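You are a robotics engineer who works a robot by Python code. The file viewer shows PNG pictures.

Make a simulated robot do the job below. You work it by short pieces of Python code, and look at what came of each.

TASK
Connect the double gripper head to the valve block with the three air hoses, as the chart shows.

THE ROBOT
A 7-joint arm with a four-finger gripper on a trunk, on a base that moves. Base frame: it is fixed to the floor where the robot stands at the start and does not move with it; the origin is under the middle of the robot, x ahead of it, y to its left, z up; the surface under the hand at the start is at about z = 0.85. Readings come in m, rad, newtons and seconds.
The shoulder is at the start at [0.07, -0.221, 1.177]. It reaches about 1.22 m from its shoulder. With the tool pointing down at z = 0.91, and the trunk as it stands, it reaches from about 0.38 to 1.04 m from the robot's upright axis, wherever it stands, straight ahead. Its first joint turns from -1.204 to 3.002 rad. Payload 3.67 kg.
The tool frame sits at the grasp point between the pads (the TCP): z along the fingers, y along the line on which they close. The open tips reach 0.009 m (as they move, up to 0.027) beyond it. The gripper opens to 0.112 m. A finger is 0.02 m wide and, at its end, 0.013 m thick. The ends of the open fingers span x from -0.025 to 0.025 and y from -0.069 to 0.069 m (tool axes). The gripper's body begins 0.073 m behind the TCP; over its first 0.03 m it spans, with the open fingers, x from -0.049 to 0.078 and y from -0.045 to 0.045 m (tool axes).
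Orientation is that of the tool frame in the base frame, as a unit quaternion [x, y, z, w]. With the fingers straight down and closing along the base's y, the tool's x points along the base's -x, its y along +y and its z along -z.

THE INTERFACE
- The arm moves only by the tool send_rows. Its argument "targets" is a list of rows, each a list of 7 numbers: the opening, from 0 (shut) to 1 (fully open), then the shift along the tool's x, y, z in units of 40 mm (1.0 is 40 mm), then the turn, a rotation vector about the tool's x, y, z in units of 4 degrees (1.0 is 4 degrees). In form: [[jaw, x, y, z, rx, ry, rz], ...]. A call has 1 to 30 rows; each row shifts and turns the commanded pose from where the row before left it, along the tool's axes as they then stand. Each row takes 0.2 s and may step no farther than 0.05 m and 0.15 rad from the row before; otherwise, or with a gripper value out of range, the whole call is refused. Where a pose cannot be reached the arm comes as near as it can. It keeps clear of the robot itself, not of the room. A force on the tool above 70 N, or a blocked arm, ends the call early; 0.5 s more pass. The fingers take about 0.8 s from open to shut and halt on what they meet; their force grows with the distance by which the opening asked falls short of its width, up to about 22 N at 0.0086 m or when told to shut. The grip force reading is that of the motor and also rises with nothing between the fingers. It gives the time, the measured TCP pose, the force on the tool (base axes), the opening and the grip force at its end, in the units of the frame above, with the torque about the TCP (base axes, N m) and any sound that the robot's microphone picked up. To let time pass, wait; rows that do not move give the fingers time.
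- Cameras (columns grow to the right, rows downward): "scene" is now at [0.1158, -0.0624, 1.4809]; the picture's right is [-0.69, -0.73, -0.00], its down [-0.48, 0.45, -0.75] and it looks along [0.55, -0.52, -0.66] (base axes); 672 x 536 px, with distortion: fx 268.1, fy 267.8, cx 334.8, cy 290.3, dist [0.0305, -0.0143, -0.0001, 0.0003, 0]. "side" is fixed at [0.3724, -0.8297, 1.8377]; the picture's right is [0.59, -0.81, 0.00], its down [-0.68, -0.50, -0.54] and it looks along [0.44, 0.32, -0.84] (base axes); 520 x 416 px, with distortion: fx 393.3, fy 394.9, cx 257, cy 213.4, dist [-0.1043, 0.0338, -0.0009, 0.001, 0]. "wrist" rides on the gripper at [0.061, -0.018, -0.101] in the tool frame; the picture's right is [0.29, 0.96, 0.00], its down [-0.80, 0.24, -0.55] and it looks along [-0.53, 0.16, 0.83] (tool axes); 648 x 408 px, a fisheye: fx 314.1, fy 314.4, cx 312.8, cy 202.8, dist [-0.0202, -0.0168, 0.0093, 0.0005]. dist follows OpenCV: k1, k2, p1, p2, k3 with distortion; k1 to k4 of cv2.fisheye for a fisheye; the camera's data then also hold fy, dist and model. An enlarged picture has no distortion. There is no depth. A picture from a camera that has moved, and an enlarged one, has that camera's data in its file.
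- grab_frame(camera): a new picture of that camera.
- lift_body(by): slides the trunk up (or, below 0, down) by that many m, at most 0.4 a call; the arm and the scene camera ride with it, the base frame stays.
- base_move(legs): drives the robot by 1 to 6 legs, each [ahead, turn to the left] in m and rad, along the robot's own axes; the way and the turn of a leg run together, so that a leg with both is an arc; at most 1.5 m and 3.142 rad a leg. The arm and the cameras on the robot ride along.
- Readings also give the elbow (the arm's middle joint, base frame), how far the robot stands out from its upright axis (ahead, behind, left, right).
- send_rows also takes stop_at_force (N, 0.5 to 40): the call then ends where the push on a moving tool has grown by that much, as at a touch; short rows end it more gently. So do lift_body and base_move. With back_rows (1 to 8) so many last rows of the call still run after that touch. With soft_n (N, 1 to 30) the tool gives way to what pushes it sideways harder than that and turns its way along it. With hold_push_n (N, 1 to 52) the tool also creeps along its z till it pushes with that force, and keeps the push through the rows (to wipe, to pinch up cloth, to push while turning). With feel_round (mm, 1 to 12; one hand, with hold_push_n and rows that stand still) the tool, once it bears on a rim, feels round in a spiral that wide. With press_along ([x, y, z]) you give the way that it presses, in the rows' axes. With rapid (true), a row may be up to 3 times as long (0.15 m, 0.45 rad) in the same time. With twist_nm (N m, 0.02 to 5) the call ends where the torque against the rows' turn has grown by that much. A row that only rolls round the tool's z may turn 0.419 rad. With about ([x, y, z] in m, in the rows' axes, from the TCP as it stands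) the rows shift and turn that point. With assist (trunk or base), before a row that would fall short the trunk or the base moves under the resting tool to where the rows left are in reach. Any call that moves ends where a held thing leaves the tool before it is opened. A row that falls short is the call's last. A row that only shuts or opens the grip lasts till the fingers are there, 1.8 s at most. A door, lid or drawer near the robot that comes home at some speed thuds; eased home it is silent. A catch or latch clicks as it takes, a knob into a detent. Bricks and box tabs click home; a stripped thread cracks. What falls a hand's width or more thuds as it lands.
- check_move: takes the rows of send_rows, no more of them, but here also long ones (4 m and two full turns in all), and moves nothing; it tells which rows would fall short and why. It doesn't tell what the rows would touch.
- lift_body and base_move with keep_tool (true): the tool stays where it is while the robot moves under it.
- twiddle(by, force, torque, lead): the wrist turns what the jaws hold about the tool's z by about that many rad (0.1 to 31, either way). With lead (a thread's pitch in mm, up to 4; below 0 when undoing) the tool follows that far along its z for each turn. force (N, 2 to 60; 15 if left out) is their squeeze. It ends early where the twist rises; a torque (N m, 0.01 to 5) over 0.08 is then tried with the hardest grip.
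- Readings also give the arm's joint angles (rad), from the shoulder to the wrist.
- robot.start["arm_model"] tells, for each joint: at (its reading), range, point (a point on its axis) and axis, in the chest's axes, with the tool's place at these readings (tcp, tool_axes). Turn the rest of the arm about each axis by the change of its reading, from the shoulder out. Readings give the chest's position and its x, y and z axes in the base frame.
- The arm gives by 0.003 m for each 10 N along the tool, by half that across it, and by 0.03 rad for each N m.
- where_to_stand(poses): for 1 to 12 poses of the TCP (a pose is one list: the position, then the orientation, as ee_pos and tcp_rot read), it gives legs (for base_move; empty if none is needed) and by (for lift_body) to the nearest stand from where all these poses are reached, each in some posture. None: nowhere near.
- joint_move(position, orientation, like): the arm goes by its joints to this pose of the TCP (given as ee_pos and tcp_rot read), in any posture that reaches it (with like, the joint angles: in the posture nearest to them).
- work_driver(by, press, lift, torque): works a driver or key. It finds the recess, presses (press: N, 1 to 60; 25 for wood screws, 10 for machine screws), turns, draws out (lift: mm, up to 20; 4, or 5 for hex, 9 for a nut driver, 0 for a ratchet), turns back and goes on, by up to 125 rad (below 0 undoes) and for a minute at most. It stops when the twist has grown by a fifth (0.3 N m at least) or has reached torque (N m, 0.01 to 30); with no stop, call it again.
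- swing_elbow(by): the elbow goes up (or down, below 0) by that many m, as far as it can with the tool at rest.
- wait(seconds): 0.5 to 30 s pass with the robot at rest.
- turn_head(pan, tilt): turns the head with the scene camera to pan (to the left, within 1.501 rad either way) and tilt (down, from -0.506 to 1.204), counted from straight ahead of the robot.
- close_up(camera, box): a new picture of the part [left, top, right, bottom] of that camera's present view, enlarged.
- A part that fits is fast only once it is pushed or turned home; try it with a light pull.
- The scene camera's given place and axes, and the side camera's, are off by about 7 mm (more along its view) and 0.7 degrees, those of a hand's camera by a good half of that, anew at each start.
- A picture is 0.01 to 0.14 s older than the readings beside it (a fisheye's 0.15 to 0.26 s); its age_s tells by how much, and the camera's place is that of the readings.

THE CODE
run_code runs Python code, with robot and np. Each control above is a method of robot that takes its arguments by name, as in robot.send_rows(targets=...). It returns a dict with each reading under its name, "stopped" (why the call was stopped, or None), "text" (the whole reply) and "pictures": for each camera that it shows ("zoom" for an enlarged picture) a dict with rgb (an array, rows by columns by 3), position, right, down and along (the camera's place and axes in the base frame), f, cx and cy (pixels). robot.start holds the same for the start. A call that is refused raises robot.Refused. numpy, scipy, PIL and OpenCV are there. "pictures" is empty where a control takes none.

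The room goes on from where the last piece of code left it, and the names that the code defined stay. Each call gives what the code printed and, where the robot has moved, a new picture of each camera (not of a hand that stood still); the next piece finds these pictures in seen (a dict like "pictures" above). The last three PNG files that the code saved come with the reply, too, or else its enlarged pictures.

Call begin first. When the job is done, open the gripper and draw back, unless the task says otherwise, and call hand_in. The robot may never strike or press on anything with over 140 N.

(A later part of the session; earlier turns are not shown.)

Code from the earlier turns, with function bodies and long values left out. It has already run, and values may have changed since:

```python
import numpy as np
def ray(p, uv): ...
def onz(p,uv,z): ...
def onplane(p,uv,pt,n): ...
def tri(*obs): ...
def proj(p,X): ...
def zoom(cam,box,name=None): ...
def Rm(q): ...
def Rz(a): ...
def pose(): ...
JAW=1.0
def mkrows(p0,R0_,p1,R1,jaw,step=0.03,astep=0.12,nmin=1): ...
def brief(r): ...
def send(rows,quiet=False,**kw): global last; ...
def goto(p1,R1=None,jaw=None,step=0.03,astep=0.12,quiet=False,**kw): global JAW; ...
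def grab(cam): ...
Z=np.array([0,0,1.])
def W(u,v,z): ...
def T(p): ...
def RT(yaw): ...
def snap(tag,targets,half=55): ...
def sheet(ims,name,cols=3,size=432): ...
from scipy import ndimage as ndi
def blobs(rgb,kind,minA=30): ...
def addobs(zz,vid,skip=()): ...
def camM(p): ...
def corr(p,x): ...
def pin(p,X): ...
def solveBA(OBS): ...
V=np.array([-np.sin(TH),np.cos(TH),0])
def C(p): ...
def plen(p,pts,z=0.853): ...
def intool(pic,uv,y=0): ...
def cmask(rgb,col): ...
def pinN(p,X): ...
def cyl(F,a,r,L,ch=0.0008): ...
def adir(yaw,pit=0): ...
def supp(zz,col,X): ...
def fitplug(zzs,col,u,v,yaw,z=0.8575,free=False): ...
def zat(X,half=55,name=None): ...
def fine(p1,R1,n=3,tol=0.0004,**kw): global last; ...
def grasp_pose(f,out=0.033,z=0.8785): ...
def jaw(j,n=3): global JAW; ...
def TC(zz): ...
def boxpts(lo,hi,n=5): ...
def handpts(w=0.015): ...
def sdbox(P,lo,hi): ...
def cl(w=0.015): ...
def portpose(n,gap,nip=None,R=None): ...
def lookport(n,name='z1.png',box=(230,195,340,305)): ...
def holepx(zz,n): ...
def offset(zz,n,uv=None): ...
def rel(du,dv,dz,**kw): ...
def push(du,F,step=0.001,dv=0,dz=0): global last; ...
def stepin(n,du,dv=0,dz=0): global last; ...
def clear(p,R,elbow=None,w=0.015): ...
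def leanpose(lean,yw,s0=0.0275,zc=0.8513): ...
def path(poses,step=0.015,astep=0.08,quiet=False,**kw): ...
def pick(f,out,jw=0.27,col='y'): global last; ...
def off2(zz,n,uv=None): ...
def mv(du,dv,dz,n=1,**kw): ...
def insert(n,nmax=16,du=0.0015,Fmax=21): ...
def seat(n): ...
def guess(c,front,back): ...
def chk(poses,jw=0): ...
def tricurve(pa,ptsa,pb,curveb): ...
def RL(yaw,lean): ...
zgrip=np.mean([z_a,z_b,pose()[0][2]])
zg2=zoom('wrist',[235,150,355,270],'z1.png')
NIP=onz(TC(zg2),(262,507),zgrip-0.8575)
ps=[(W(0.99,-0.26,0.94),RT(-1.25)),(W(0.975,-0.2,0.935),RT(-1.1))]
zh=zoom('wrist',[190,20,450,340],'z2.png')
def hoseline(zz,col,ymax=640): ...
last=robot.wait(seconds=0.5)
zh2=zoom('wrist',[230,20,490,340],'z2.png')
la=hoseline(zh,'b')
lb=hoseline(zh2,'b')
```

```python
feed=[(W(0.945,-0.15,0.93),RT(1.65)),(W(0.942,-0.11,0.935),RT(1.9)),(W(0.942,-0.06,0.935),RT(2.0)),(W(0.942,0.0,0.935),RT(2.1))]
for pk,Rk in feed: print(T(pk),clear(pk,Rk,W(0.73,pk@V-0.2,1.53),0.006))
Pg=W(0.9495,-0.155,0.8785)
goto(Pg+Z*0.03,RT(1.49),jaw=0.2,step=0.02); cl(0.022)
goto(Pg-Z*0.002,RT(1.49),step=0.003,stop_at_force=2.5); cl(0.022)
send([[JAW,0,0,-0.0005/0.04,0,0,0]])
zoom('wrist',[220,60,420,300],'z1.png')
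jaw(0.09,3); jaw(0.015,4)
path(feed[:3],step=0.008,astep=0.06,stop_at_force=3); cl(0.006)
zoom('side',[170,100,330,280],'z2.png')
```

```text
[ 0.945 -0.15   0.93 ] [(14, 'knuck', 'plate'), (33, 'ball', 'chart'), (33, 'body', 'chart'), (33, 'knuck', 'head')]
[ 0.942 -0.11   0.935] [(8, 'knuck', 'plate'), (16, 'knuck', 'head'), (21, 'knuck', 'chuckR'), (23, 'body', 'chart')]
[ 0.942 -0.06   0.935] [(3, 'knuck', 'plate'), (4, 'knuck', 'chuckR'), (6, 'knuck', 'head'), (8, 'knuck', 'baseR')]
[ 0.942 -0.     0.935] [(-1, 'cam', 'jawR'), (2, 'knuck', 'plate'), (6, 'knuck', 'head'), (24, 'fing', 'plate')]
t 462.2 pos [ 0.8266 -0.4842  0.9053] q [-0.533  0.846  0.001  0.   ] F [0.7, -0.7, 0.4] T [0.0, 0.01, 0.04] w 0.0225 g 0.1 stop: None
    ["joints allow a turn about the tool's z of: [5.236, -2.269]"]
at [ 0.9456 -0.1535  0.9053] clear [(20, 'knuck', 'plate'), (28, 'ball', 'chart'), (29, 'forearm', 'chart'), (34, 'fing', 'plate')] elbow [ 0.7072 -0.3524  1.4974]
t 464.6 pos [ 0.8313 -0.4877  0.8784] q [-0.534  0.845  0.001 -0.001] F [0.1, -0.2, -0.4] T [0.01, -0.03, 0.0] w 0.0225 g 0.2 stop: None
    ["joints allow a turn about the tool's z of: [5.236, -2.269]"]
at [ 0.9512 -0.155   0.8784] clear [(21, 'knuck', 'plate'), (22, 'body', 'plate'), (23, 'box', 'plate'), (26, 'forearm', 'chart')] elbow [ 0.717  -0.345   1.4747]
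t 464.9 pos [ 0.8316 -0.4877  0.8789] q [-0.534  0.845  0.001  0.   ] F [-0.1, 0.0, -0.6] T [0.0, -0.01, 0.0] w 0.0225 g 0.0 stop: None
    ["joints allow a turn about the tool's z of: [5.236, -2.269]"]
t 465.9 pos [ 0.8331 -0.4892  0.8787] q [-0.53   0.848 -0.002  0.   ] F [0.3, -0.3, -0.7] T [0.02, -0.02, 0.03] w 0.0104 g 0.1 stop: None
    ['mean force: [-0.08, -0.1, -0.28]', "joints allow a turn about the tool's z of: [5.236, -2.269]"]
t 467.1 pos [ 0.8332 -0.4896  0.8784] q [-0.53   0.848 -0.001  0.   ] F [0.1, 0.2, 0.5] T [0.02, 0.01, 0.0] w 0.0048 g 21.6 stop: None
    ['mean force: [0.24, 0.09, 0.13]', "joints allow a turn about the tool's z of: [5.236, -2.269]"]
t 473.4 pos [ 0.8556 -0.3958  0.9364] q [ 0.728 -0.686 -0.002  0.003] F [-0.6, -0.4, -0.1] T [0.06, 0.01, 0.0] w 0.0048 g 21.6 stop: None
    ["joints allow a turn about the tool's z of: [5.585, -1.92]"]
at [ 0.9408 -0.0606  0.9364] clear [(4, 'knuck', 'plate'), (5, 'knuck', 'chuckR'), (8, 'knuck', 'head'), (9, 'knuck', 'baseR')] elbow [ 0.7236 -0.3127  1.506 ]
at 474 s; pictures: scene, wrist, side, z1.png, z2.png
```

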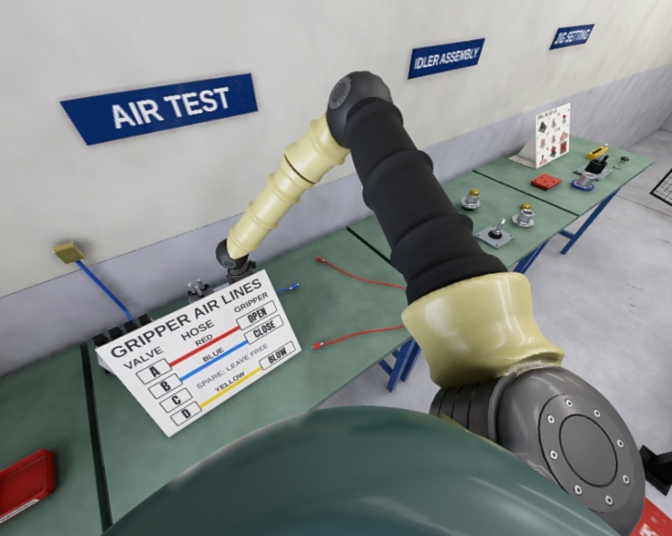

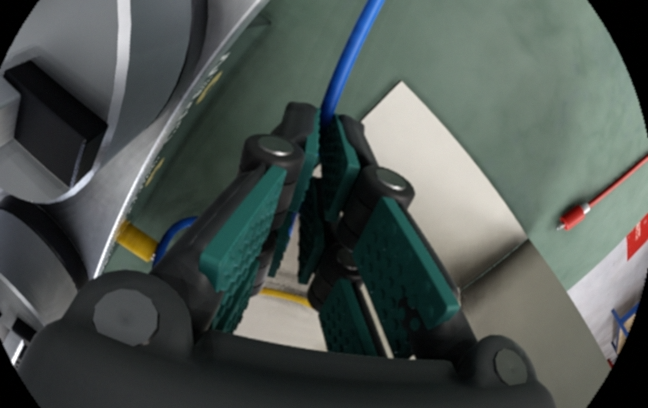

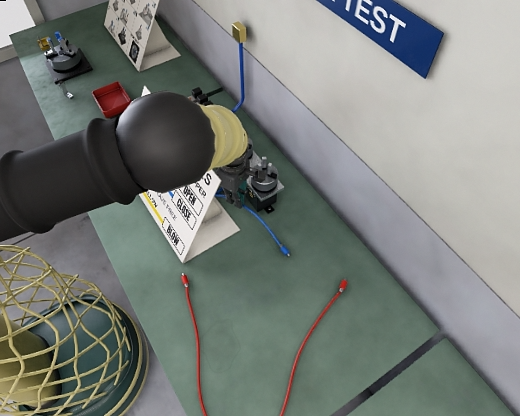

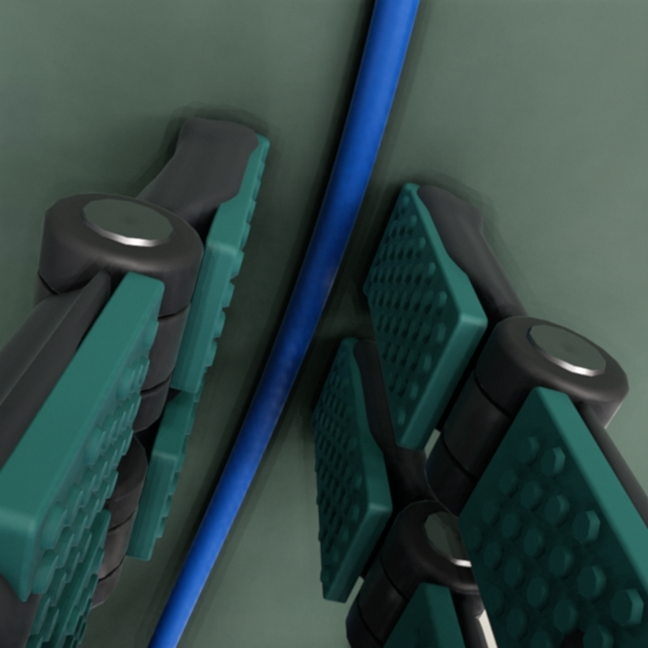

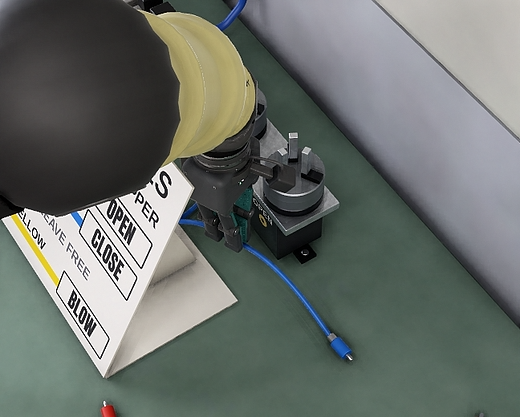

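```python
jaw(0.022,2)
ps=[(W(0.946,-0.07,0.96),RT(1.9)),(W(0.948,-0.07,1.02),RT(1.9))]
for pk,Rk in ps: print(T(pk),clear(pk,Rk,W(0.72,pk@V-0.25,1.55),0.006))
path(ps,step=0.008,astep=0.06,stop_at_force=3); cl(0.006)
last=robot.wait(seconds=1)
zoom('side',[170,100,330,280],'z2.png')
```

```text
t 474.2 pos [ 0.8541 -0.394   0.9373] q [ 0.728 -0.685 -0.003  0.002] F [-0.5, -0.8, 0.4] T [0.02, 0.05, 0.02] w 0.0055 g 7.8 stop: None
    ['mean force: [-0.13, -0.19, -0.23]', "joints allow a turn about the tool's z of: [5.585, -1.92]"]
[ 0.946 -0.07   0.96 ] [(5, 'knuck', 'chuckR'), (10, 'knuck', 'baseR'), (15, 'body', 'jawR'), (16, 'body', 'chart')]
[ 0.948 -0.07   1.02 ] [(17, 'body', 'chart'), (19, 'knuck', 'jawR'), (28, 'fing', 'chuckR'), (31, 'fing', 'baseR')]
t 478.2 pos [ 0.8588 -0.4086  1.0181] q [-0.695  0.719 -0.001  0.   ] F [-0.2, 0.6, 0.1] T [0.02, -0.03, -0.03] w 0.0049 g 6.9 stop: None
    ["joints allow a turn about the tool's z of: [5.236, -2.094]"]
at [ 0.9484 -0.0713  1.0181] clear [(18, 'body', 'chart'), (19, 'knuck', 'jawR'), (27, 'fing', 'chuckR'), (31, 'fing', 'baseR')] elbow [ 0.6976 -0.3344  1.5558]
at 479 s; pictures: scene, wrist, side, z2.png
```

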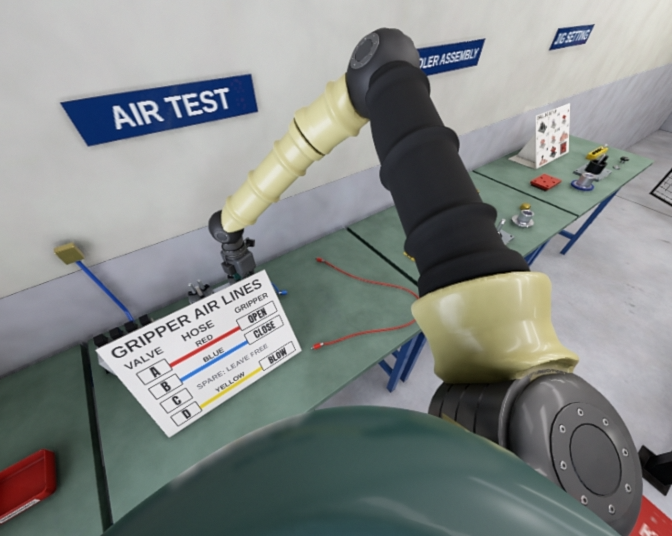

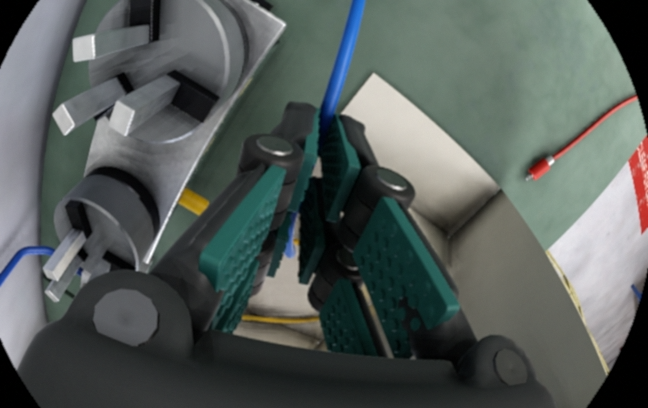

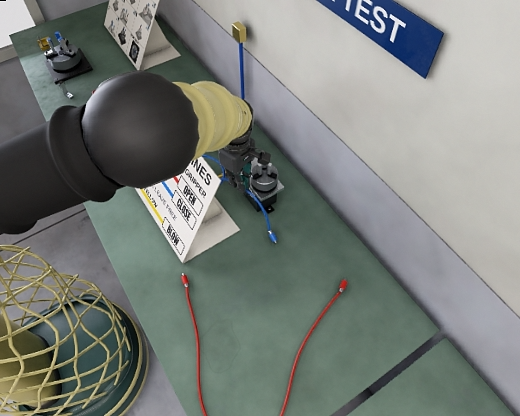

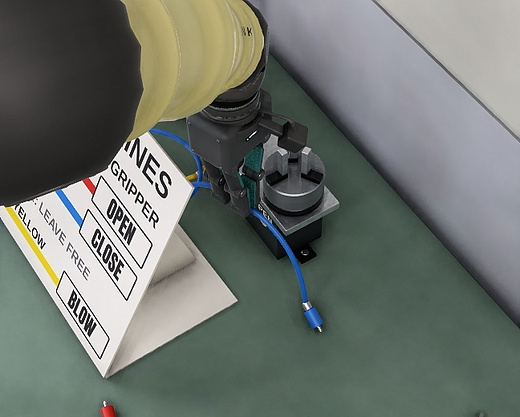

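```python
ps=[(W(0.945,-0.045,0.97),RT(1.75)),(W(0.94,-0.025,0.935),RT(1.7))]
for pk,Rk in ps: print(T(pk),clear(pk,Rk,W(0.72,pk@V-0.25,1.55),0.006))
path(ps,step=0.008,astep=0.06,stop_at_force=3); cl(0.006)
jaw(0.08,2); jaw(0.17,3)
goto(W(0.945,-0.03,1.0),RT(1.6),step=0.01,stop_at_force=3)
goto(W(0.945,-0.03,1.16),RT(1.6),step=0.02)
jaw(0.9,3); goto(W(0.95,0.0,1.17),RT(1.57)); last=robot.wait(seconds=0.5)
zoom('wrist',[170,0,470,340],'z2.png')
```

```text
[ 0.945 -0.045  0.97 ] [(5, 'knuck', 'chuckR'), (9, 'knuck', 'baseR'), (15, 'body', 'jawR'), (18, 'body', 'chart')]
[ 0.94  -0.025  0.935] [(9, 'knuck', 'plate'), (11, 'knuck', 'head'), (15, 'knuck', 'chuckR'), (19, 'knuck', 'baseR')]
t 483.6 pos [ 0.868  -0.3614  0.9343] q [-0.617  0.787 -0.002 -0.001] F [-0.3, 0.8, -0.3] T [0.02, 0.01, -0.01] w 0.0054 g 7.6 stop: None
    ["joints allow a turn about the tool's z of: [5.061, -2.269]"]
at [ 0.9399 -0.024   0.9343] clear [(9, 'knuck', 'plate'), (11, 'knuck', 'head'), (15, 'knuck', 'chuckR'), (20, 'knuck', 'baseR')] elbow [ 0.7349 -0.2774  1.5125]
t 484.4 pos [ 0.8679 -0.3617  0.9347] q [-0.617  0.787 -0.002  0.   ] F [0.3, 0.5, -1.1] T [0.01, 0.02, -0.01] w 0.0089 g 0.3 stop: None
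    ['mean force: [-0.39, 0.15, 0.19]', "joints allow a turn about the tool's z of: [5.061, -2.269]"]
t 485.4 pos [ 0.8676 -0.3618  0.9342] q [-0.617  0.787 -0.001  0.   ] F [0.2, 0.1, -0.9] T [-0.03, 0.01, 0.01] w 0.0191 g 0.2 stop: None
    ['mean force: [-0.31, -0.17, 0.04]', "joints allow a turn about the tool's z of: [5.061, -2.269]"]
t 488.5 pos [ 0.8713 -0.3683  0.9997] q [-0.577  0.817 -0.002  0.002] F [-0.2, 0.8, -0.6] T [-0.01, 0.01, 0.01] w 0.0189 g 0.0 stop: None
    ["joints allow a turn about the tool's z of: [4.887, -2.443]"]
t 491.0 pos [ 0.8708 -0.3701  1.1609] q [-0.577  0.817  0.002 -0.001] F [0.1, -0.7, -0.4] T [0.02, 0.0, -0.01] w 0.0189 g 0.0 stop: None
    ["joints allow a turn about the tool's z of: [4.189, -2.443]"]
t 492.4 pos [ 0.871  -0.3698  1.1613] q [-0.577  0.817  0.003 -0.002] F [0.4, 0.2, -0.5] T [0.05, -0.02, -0.01] w 0.1008 g 0.0 stop: None
    ['mean force: [-0.04, -0.17, 0.03]', "joints allow a turn about the tool's z of: [4.189, -2.443]"]
t 493.2 pos [ 0.8857 -0.3407  1.1702] q [-0.566  0.825 -0.005 -0.002] F [-0.1, -0.3, 0.5] T [-0.01, 0.0, -0.01] w 0.1008 g 0.0 stop: None
    ["joints allow a turn about the tool's z of: [3.84, -2.443]"]
at 494 s; pictures: scene, wrist, side, z2.png
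```

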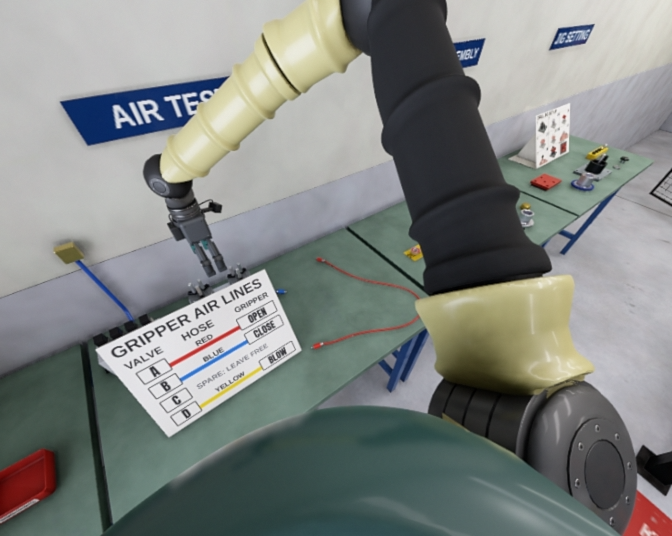

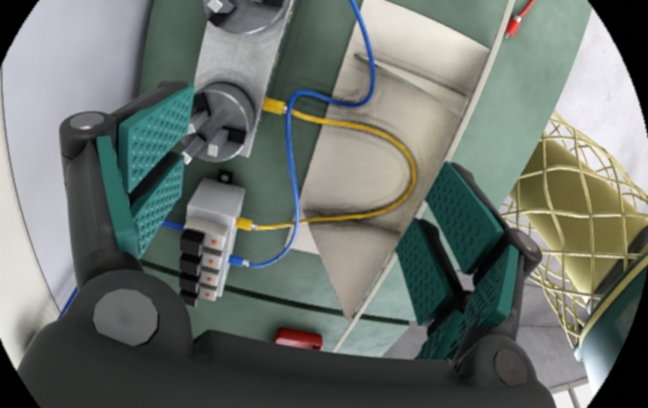

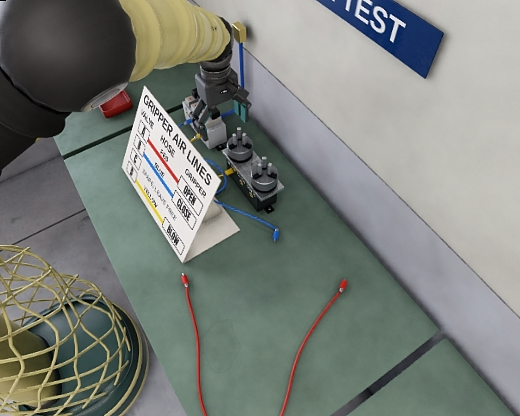

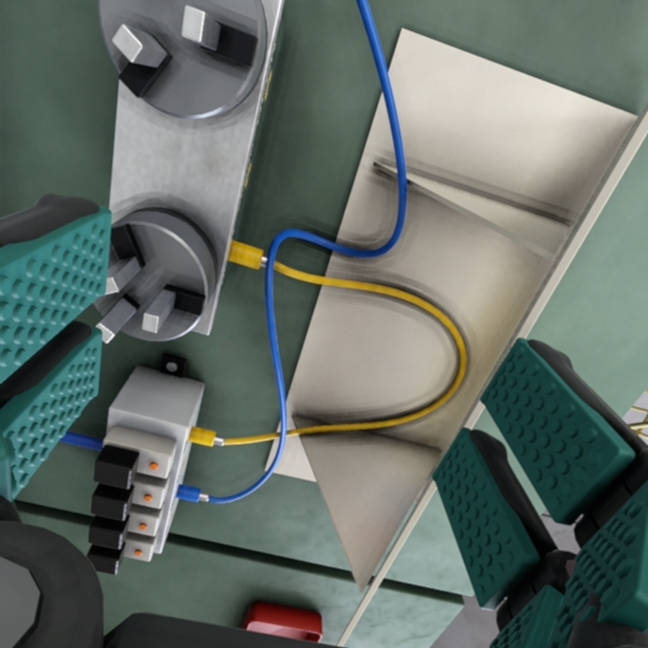

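```python
za=zoom('wrist',[250,60,350,160],'z1.png')
zb=zoom('side',[195,150,255,210],'z2.png')
zh=zoom('wrist',[220,60,420,290])
goto(W(1.0,0.03,1.17),RT(1.2),step=0.02); last=robot.wait(seconds=0.5)
w=grab('wrist'); print(proj(C(w),[W(0.95,0.05,0.9),W(0.92,0.2,0.9)]))
uv=proj(C(w),[W(0.93,0.12,0.9)])[0]
zh2=zoom('wrist',[uv[0]-100,max(uv[1]-115,0),uv[0]+100,uv[1]+115],'z3.png')
```

```text
t 494.9 pos [ 0.9435 -0.3343  1.172 ] q [-0.403  0.915  0.004  0.   ] F [-0.5, -0.1, -0.5] T [-0.02, -0.01, -0.03] w 0.1007 g 0.0 stop: None
    ["joints allow a turn about the tool's z of: [3.665, -2.793]"]
[[353.9897  84.3604]
 [376.9144 190.5388]]
at 495 s; pictures: scene, wrist, side, z1.png, z2.png, z3.png
```

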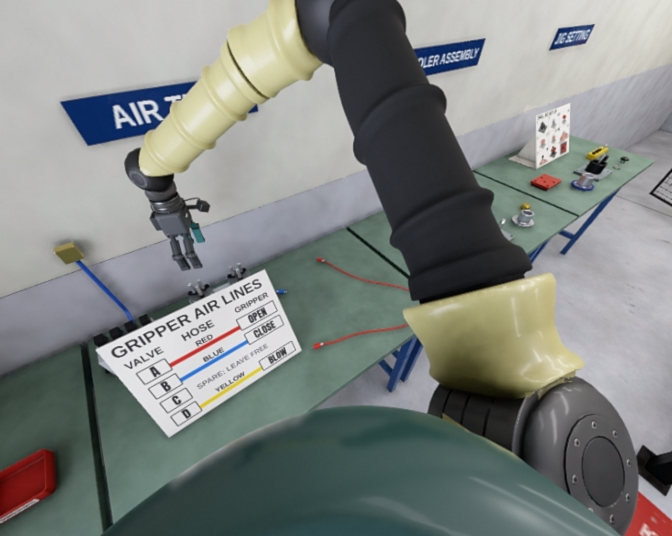

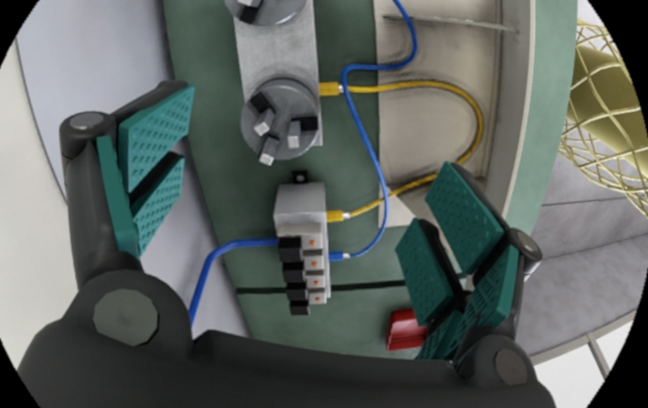

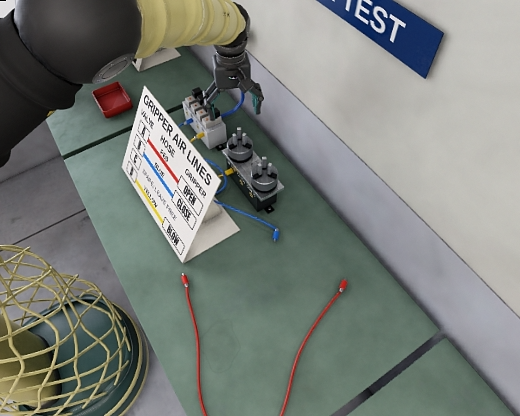

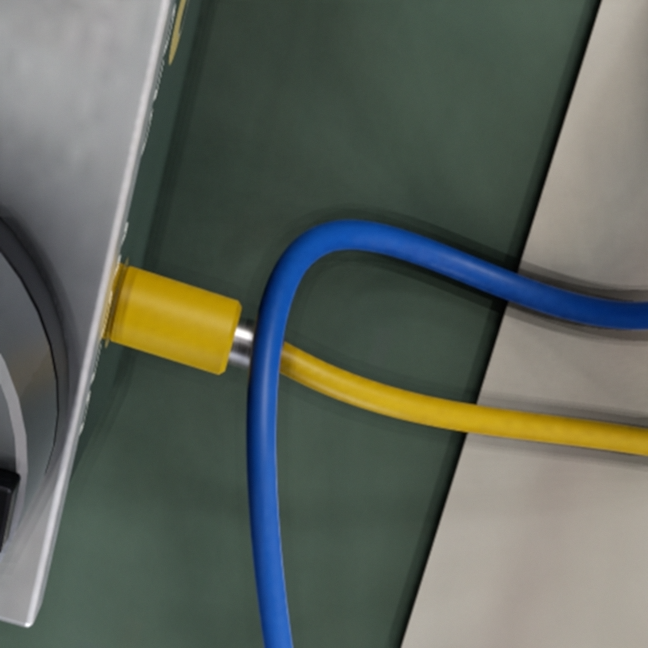

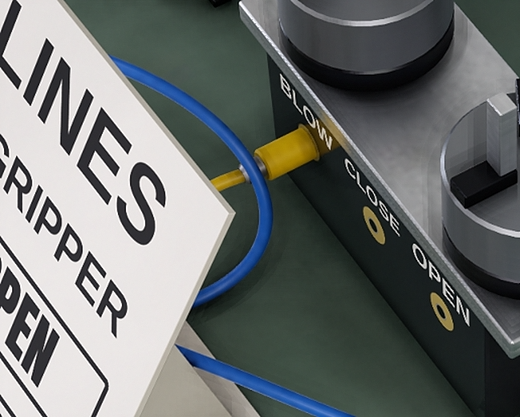

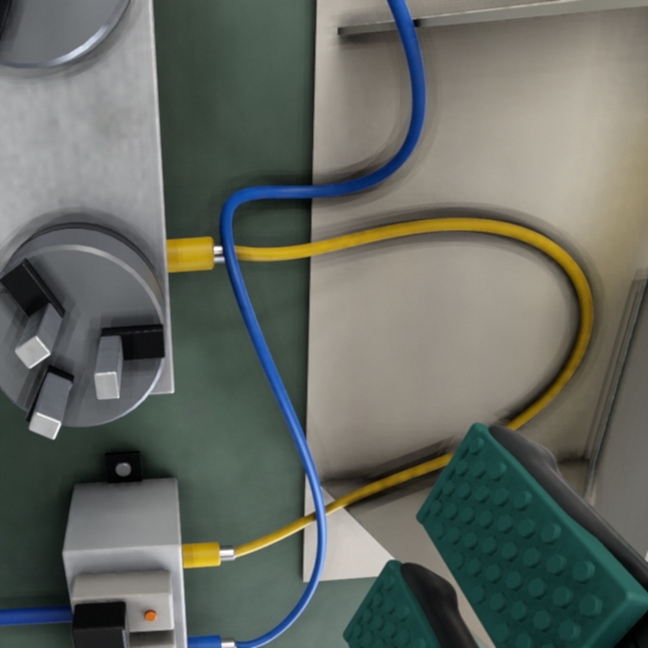

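```python
la=[p for p in hoseline(zh,'b') if 0<p[1]<640]
HB=tricurve(C(zh2),[(228,250),(247,310),(275,380),(305,450),(321,520),(318,580)],C(zh),[(273,245),(269,290),(273,340),(281,390),(284,430),(275,465),(250,490)] if False else [q for q in la if q[1]>270])
def tippose(u,v,z,lean):
    R=RL(0,lean); return W(u,v,z)-R@np.array([0,0,0.027]),R
sw=[tippose(0.975,0.155,1.0,0),tippose(0.975,0.155,0.885,0),tippose(0.94,0.15,0.882,-0.2),tippose(0.90,0.14,0.876,-0.4),tippose(0.885,0.135,0.872,-0.45)]
for pk,Rk in sw: print(T(pk),clear(pk,Rk,W(0.76,-0.07,1.52),0.0))
chk([(W(0.98,0.155,1.17),RT(0))]+sw)
```

```text
(228, 250) [0.9697 0.0002 1.1353] [0.0118, 0.0118]
(247, 310) [0.9597 0.0444 1.0354] [0.0076, 0.0076]
(275, 380) [0.9416 0.1083 0.9361] [0.0, 0.0]
(305, 450) [0.9231 0.1536 0.927 ] [0.0, 0.0]
(321, 520) [0.9293 0.1355 1.0004] [0.0117, 0.0117]
(318, 580) [ 0.9806 -0.0524  1.2771] [0.0177, 0.0177]
[0.975 0.155 1.027] [(18, 'cam', 'chart'), (43, 'knuck', 'jawL'), (46, 'fing', 'chuckL'), (55, 'knuck', 'chuckL')]
[0.975 0.155 0.912] [(5, 'knuck', 'plate'), (12, 'body', 'chuckL'), (16, 'knuck', 'valve'), (19, 'knuck', 'chuckL')]
[0.9454 0.15   0.9085] [(12, 'knuck', 'plate'), (18, 'body', 'chuckL'), (24, 'knuck', 'head'), (25, 'knuck', 'chuckL')]
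[0.9105 0.14   0.9009] [(17, 'box', 'plate'), (22, 'body', 'chuckL'), (25, 'body', 'jawL'), (26, 'body', 'baseL')]
[0.8967 0.135  0.8963] [(18, 'box', 'plate'), (24, 'box', 'chuckL'), (26, 'body', 'baseL'), (26, 'body', 'chuckL')]
11 every row is in reach
at 495 s; pictures: scene, wrist, side
```

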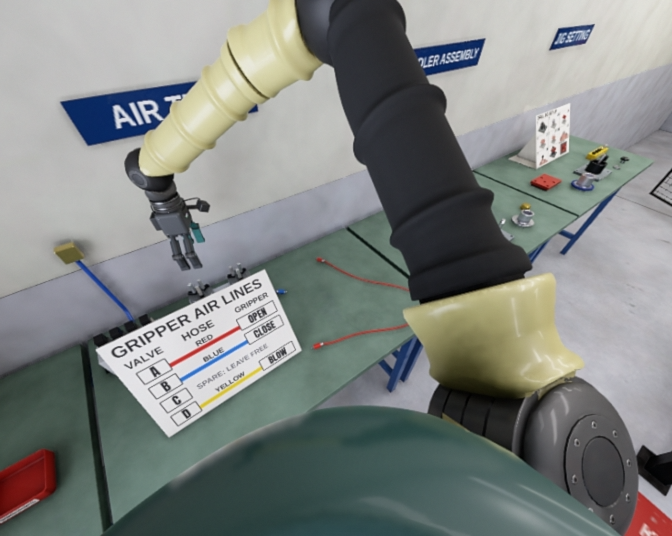

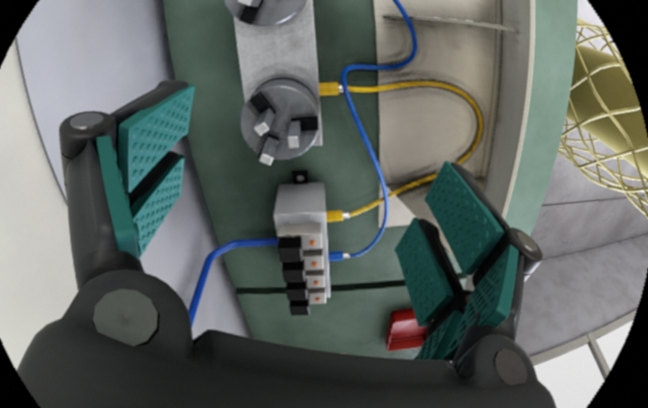

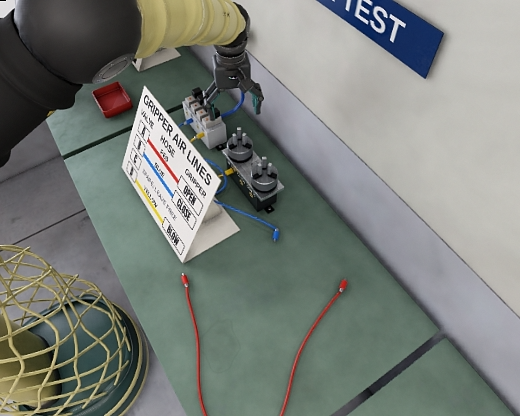

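```python
goto(W(0.98,0.16,1.17),RT(0),jaw=0.05)
goto(W(0.977,0.16,1.05),RT(0),step=0.02); cl(0.005)
path([tippose(0.975,0.16,0.90,0)],step=0.01,stop_at_force=3); cl(0.005)
if not last['stopped']:
    path([tippose(0.94,0.152,0.89,-0.2),tippose(0.90,0.14,0.878,-0.4)],step=0.006,astep=0.04,stop_at_force=3); cl(0.005)
last=robot.wait(seconds=1); brief(last)
zoom('side',[180,130,290,250],'z2.png')
```

```text
t 497.9 pos [ 0.9715 -0.2037  1.1683] q [ 0.187  0.982  0.    -0.001] F [0.5, -0.2, -0.3] T [0.04, 0.01, 0.01] w 0.0051 g 0.0 stop: None
    ["joints allow a turn about the tool's z of: [1.396, -4.014]"]
t 499.7 pos [ 0.9694 -0.2043  1.0487] q [ 0.181  0.983 -0.001  0.003] F [-0.1, 0.3, 0.0] T [0.02, -0.03, 0.0] w 0.0051 g 0.1 stop: None
    ["joints allow a turn about the tool's z of: [1.571, -4.014]"]
at [0.9778 0.1591 1.0487] clear [(33, 'cam', 'chart'), (52, 'knuck', 'jawL'), (57, 'fing', 'chuckL'), (62, 'fing', 'coil')] elbow [ 0.7145 -0.0632  1.6092]
t 505.0 pos [ 0.9673 -0.2013  0.9262] q [ 0.186  0.983  0.    -0.001] F [0.2, 0.3, 0.4] T [-0.04, 0.0, 0.02] w 0.0051 g 0.1 stop: None
    ["joints allow a turn about the tool's z of: [2.618, -4.014]"]
at [0.9748 0.1611 0.9262] clear [(10, 'knuck', 'valve'), (11, 'knuck', 'plate'), (22, 'body', 'chuckL'), (24, 'knuck', 'chuckL')] elbow [ 0.7486 -0.0403  1.5224]
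t 508.3 pos [ 0.8997 -0.1993  0.9035] q [ 0.179  0.964  0.034 -0.195] F [0.7, 0.1, 0.1] T [0.0, 0.01, 0.0] w 0.0051 g 0.1 stop: None
    ["joints allow a turn about the tool's z of: [2.793, -4.014]"]
at [0.911  0.1386 0.9035] clear [(18, 'box', 'plate'), (22, 'body', 'chuckL'), (24, 'body', 'jawL'), (25, 'box', 'chuckL')] elbow [ 0.7658 -0.0859  1.4656]
t 509.4 pos [ 0.8995 -0.1988  0.9035] q [ 0.179  0.964  0.034 -0.195] F [-0.1, 1.0, 0.1] T [0.01, 0.01, 0.03] w 0.0051 g 0.0 stop: None
    ['mean force: [0.09, -0.02, 0.15]']
at 509 s; pictures: scene, wrist, side, z2.png
```

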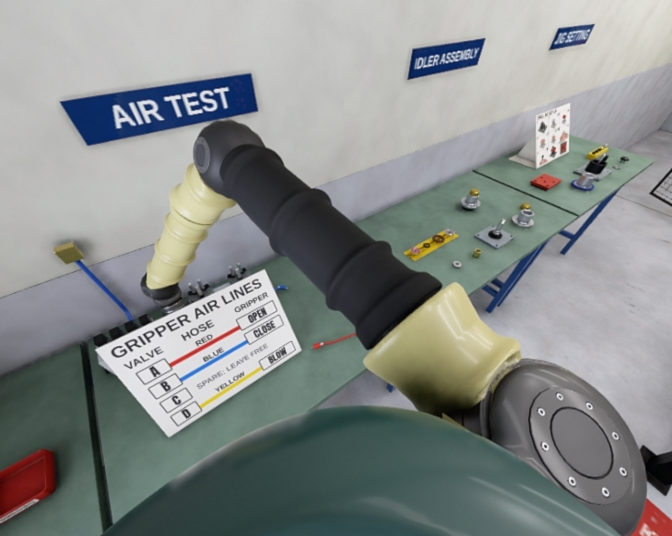

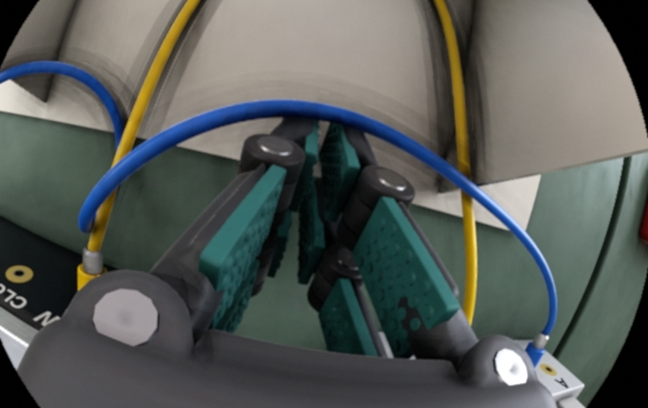

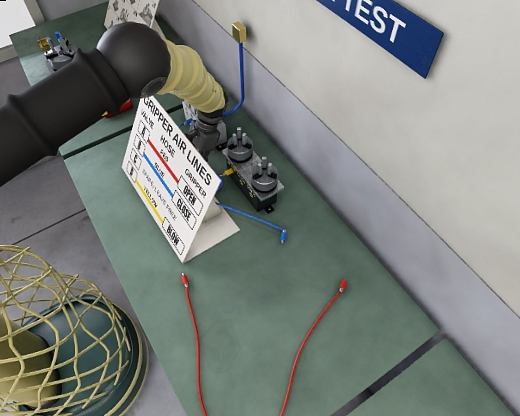

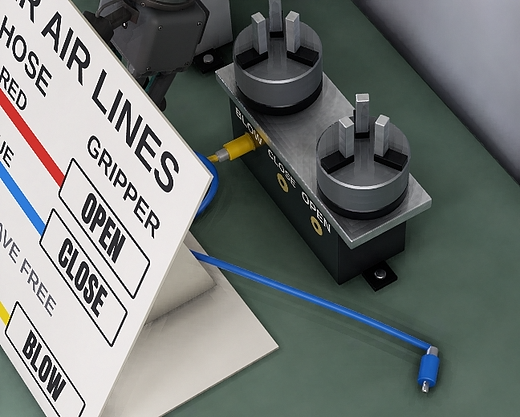

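```python
path([tippose(0.94,0.152,0.89,-0.2),tippose(0.975,0.16,0.90,0),(W(0.977,0.16,1.05),RT(0))],step=0.01,astep=0.05,stop_at_force=3); cl(0.005)
goto(W(0.977,0.15,1.18),RT(0),step=0.025)
goto(W(0.97,-0.2,1.18),RT(-0.8),jaw=0.7)
goto(W(0.99,-0.2,1.02),RT(-1.7),step=0.02); cl(0.08)
last=robot.wait(seconds=0.5); print(last['joint angles'])
zq=zat(W(0.985,-0.2,0.857),70,'z3.png')
zoom('side',[180,130,310,260],'z2.png')
```

```text
t 517.6 pos [ 0.9698 -0.2035  1.0514] q [0.18  0.984 0.003 0.001] F [-0.3, -0.3, 0.3] T [-0.02, 0.02, -0.01] w 0.0051 g 0.0 stop: None
    ["joints allow a turn about the tool's z of: [1.745, -4.014]"]
at [0.9779 0.16   1.0514] clear [(36, 'cam', 'chart'), (54, 'knuck', 'jawL'), (60, 'fing', 'chuckL'), (62, 'fing', 'coil')] elbow [ 0.714  -0.0657  1.6073]
t 519.4 pos [ 0.9675 -0.2124  1.1784] q [ 0.185  0.983  0.001 -0.002] F [0.8, -0.6, -0.3] T [0.0, 0.01, -0.01] w 0.0051 g 0.0 stop: None
    ["joints allow a turn about the tool's z of: [1.571, -4.014]"]
t 522.3 pos [ 0.8303 -0.5368  1.1829] q [ 0.553  0.833  0.001 -0.001] F [0.1, -0.2, -1.0] T [-0.02, 0.0, 0.01] w 0.0777 g 0.1 stop: None
    ["joints allow a turn about the tool's z of: [2.793, -4.538]"]
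t 524.6 pos [ 0.8512 -0.543   1.0198] q [ 0.861  0.509 -0.003  0.004] F [0.5, 1.3, 0.3] T [0.02, 0.04, 0.02] w 0.0777 g 0.0 stop: None
    ["joints allow a turn about the tool's z of: [2.094, -5.411]"]
at [ 0.9898 -0.1994  1.0198] clear [(75, 'knuck', 'chart'), (76, 'fing', 'chuckR'), (79, 'cam', 'chart'), (81, 'fing', 'plate')] elbow [ 0.7047 -0.1869  1.6307]
[2.154, 0.098, -0.007, 1.6, -0.108, -0.55, 1.695]
at 525 s; pictures: scene, wrist, side, z3.png, z2.png
```

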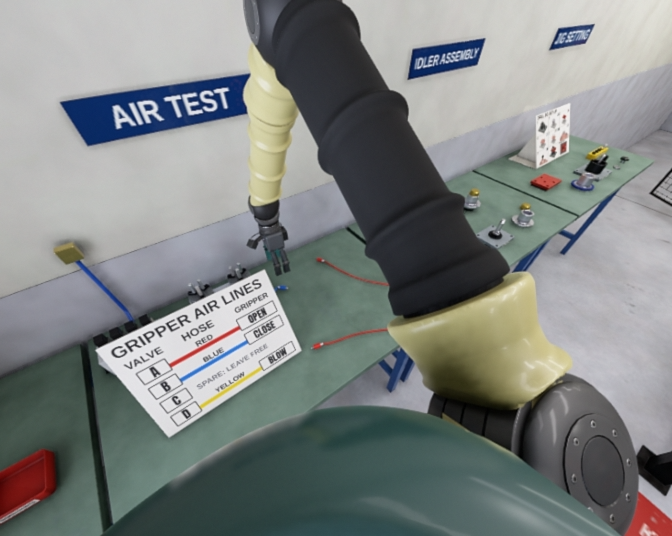

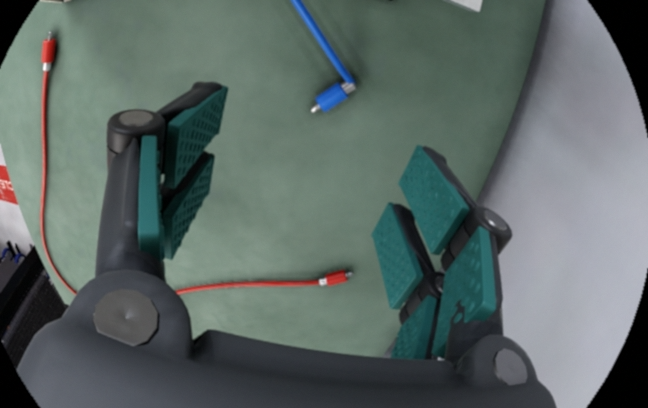

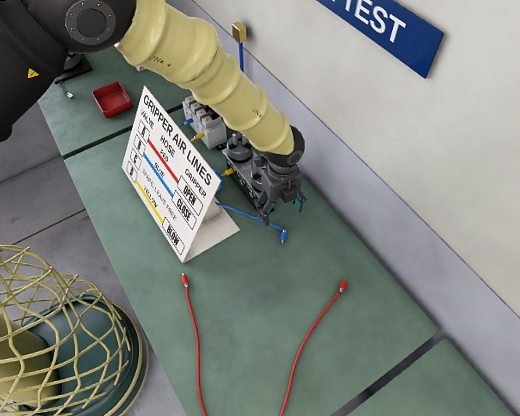

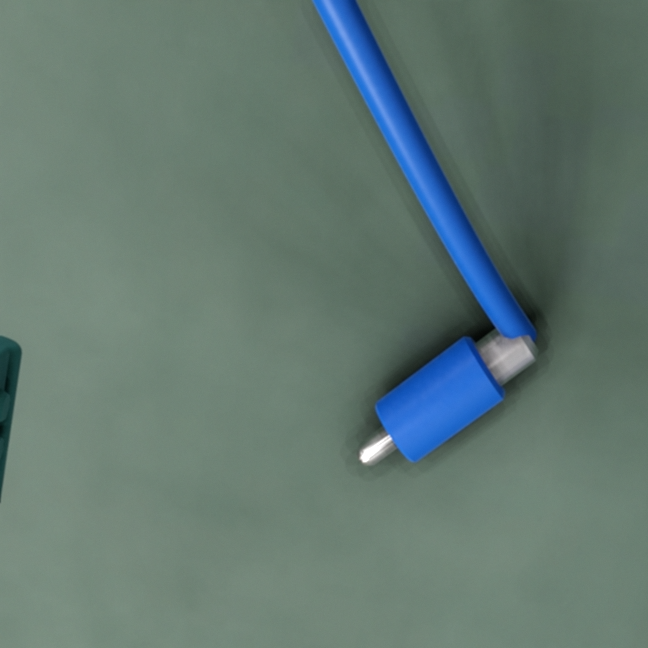

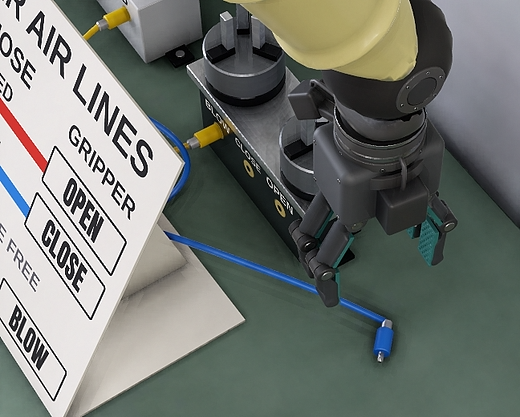

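```python
c=C(zq)
Fc=T((onz(c,(375,405),0.8575)+onz(c,(414,463),0.8575))/2);Bc=T((onz(c,(469,336),0.8575)+onz(c,(505,397),0.8575))/2)
yw=np.arctan2(*(Fc-Bc)[[1,0]]); J=W(*Fc)-adir(yw)*0.0345; print(Fc,Bc,yw,T(J))
P,Rl=leanpose(0,yw,s0=0.017); print(T(P),clear(P,Rl,None,0.028))
chk([(P+Z*0.04,Rl),(P,Rl)],0.25)
goto(P+Z*0.04,Rl,jaw=0.25,step=0.015)
goto(P,Rl,step=0.005,stop_at_force=3); cl(0.028); print(last['joint angles'])
zb=zat(W(*Fc),80,'z2.png')
```

```text
[ 1.0011 -0.2118  0.8575] [ 1.0176 -0.1947  0.8575] -2.3404749709776165 [ 1.0251 -0.187   0.8575]
[ 0.9958 -0.2172  0.8783] [(23, 'cam', 'chuckR'), (34, 'cam', 'plate'), (50, 'cam', 'head'), (54, 'cam', 'baseR')]
4 every row is in reach
t 526.9 pos [ 0.8518 -0.5597  0.917 ] q [ 0.977  0.212 -0.001 -0.001] F [0.3, 0.3, 0.3] T [-0.02, 0.01, 0.02] w 0.0279 g 0.1 stop: None
    ["joints allow a turn about the tool's z of: [1.571, -5.934]"]
t 529.0 pos [ 0.8494 -0.5624  0.8798] q [ 0.977  0.215 -0.001 -0.002] F [-0.8, -0.3, 0.6] T [-0.02, -0.02, 0.0] w 0.0279 g 0.0 stop: None
    ["joints allow a turn about the tool's z of: [1.571, -5.934]"]
at [ 0.9951 -0.2182  0.8798] clear [(24, 'cam', 'chuckR'), (36, 'cam', 'plate'), (52, 'cam', 'head'), (55, 'cam', 'baseR')] elbow [ 0.7557 -0.1647  1.5154]
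[1.909, 0.042, -0.101, 1.454, 0.182, -0.466, 2.089]
at 529 s; pictures: scene, wrist, side, z2.png
```

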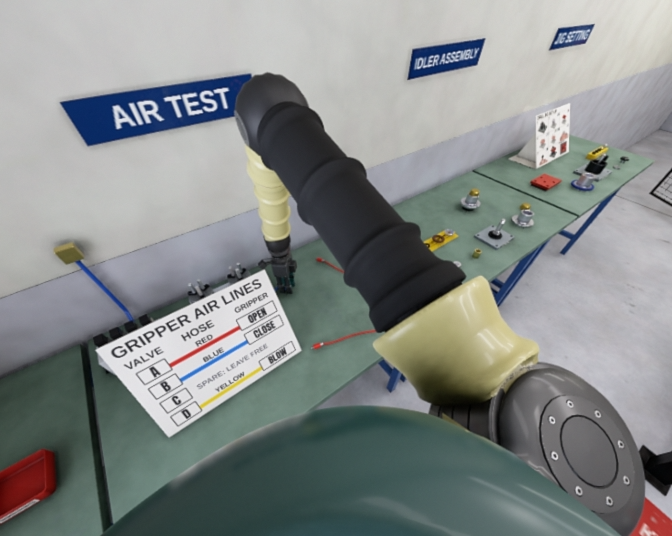

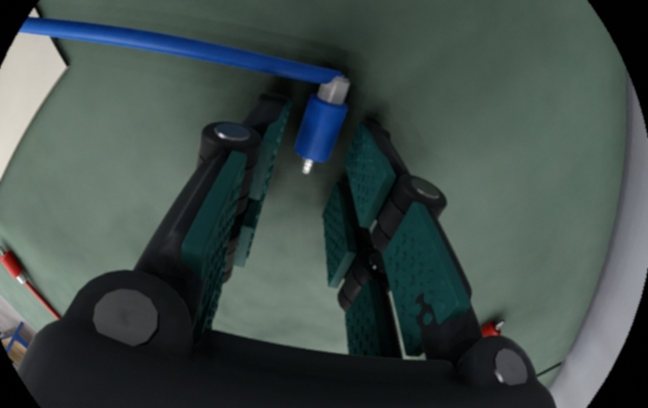

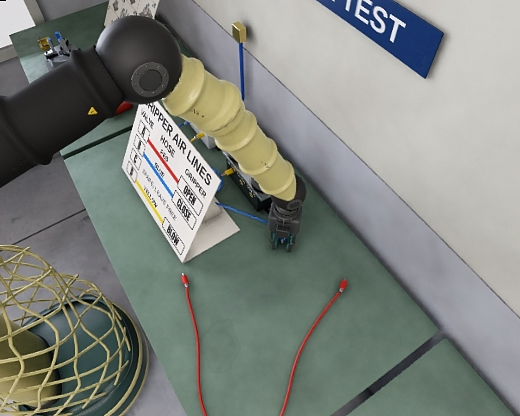

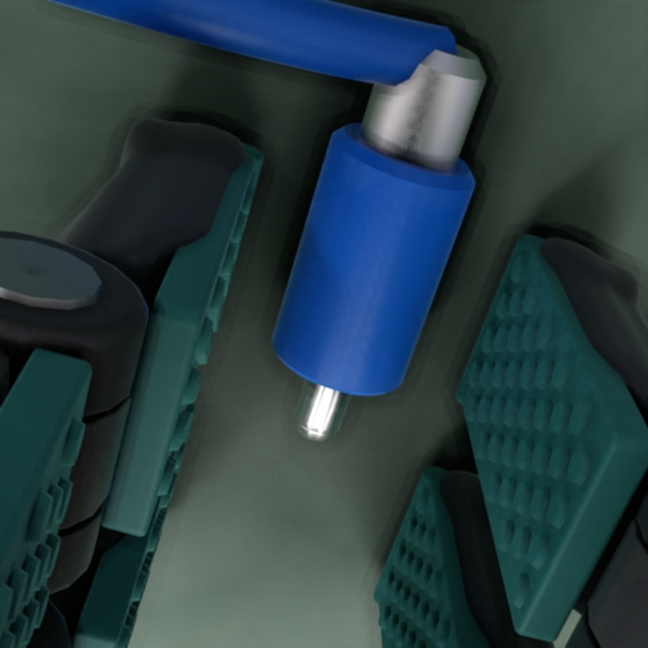

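```python
send([[JAW,0,0,0.001/0.04,0,0,0]])
jaw(0.17,2); jaw(0.0,4)
p,R=pose(); Jt=R.T@(J-p); print(Jt)
def jp(u,v,z,yaw): R=RT(yaw); return W(u,v,z)-R@Jt,R
ps=[jp(1.022,-0.195,0.875,yw),jp(1.0,-0.23,0.92,-1.7),jp(0.95,-0.25,1.0,-1.57),jp(0.93,-0.255,1.10,-1.57)]
for pk,Rk in ps: print(T(pk),clear(pk,Rk)[:2])
path(ps,step=0.008,stop_at_force=2.5); cl()
last=robot.wait(seconds=1); brief(last)
zoom('side',[170,110,310,260],'z2.png')
```

```text
t 529.5 pos [ 0.8491 -0.564   0.8777] q [ 0.977  0.215 -0.001 -0.002] F [0.5, 0.4, 0.0] T [0.01, -0.03, 0.0] w 0.0279 g 0.1 stop: None
    ["joints allow a turn about the tool's z of: [1.571, -5.934]"]
t 530.3 pos [ 0.8494 -0.5632  0.8788] q [ 0.976  0.218 -0.002 -0.001] F [-0.1, 0.1, 0.2] T [0.0, 0.0, -0.01] w 0.0194 g 0.1 stop: None
    ['mean force: [-0.19, 0.37, -0.1]', "joints allow a turn about the tool's z of: [1.571, -5.934]"]
t 531.5 pos [ 0.8494 -0.5635  0.8784] q [ 0.976  0.218 -0.002 -0.001] F [-0.4, -0.5, -0.1] T [0.02, -0.02, 0.0] w 0.0153 g 21.7 stop: None
    ['mean force: [-0.21, 0.11, -0.28]', "joints allow a turn about the tool's z of: [1.571, -5.934]"]
[ 0.0438 -0.0007  0.0208]
[ 0.9921 -0.2269  0.8958] [(34, 'cam', 'chuckR'), (54, 'cam', 'plate')]
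[ 0.9951 -0.2735  0.9408] [(100, 'cam', 'chuckR'), (116, 'cam', 'jawR')]
[ 0.9508 -0.2938  1.0208] [(95, 'cam', 'chart'), (151, 'body', 'chart')]
[ 0.9308 -0.2988  1.1208] [(138, 'cam', 'chart'), (156, 'knuck', 'chart')]
t 543.5 pos [ 0.7597 -0.6152  1.1194] q [0.826 0.563 0.003 0.002] F [-1.3, 0.3, -0.8] T [-0.05, -0.03, 0.02] w 0.0148 g 22.1 stop: None
    ["joints allow a turn about the tool's z of: [2.443, -5.236]"]
at [ 0.9305 -0.2998  1.1194] clear [(138, 'cam', 'chart'), (157, 'knuck', 'chart'), (161, 'fing', 'chart'), (172, 'body', 'chart')] elbow [ 0.6247 -0.2674  1.7158]
t 544.5 pos [ 0.7598 -0.6141  1.121 ] q [0.826 0.563 0.003 0.   ] F [0.7, -0.4, 0.2] T [-0.01, 0.02, 0.02] w 0.0148 g 21.5 stop: None
    ['mean force: [0.09, 0.08, -0.23]']
at 544 s; pictures: scene, wrist, side, z2.png
```

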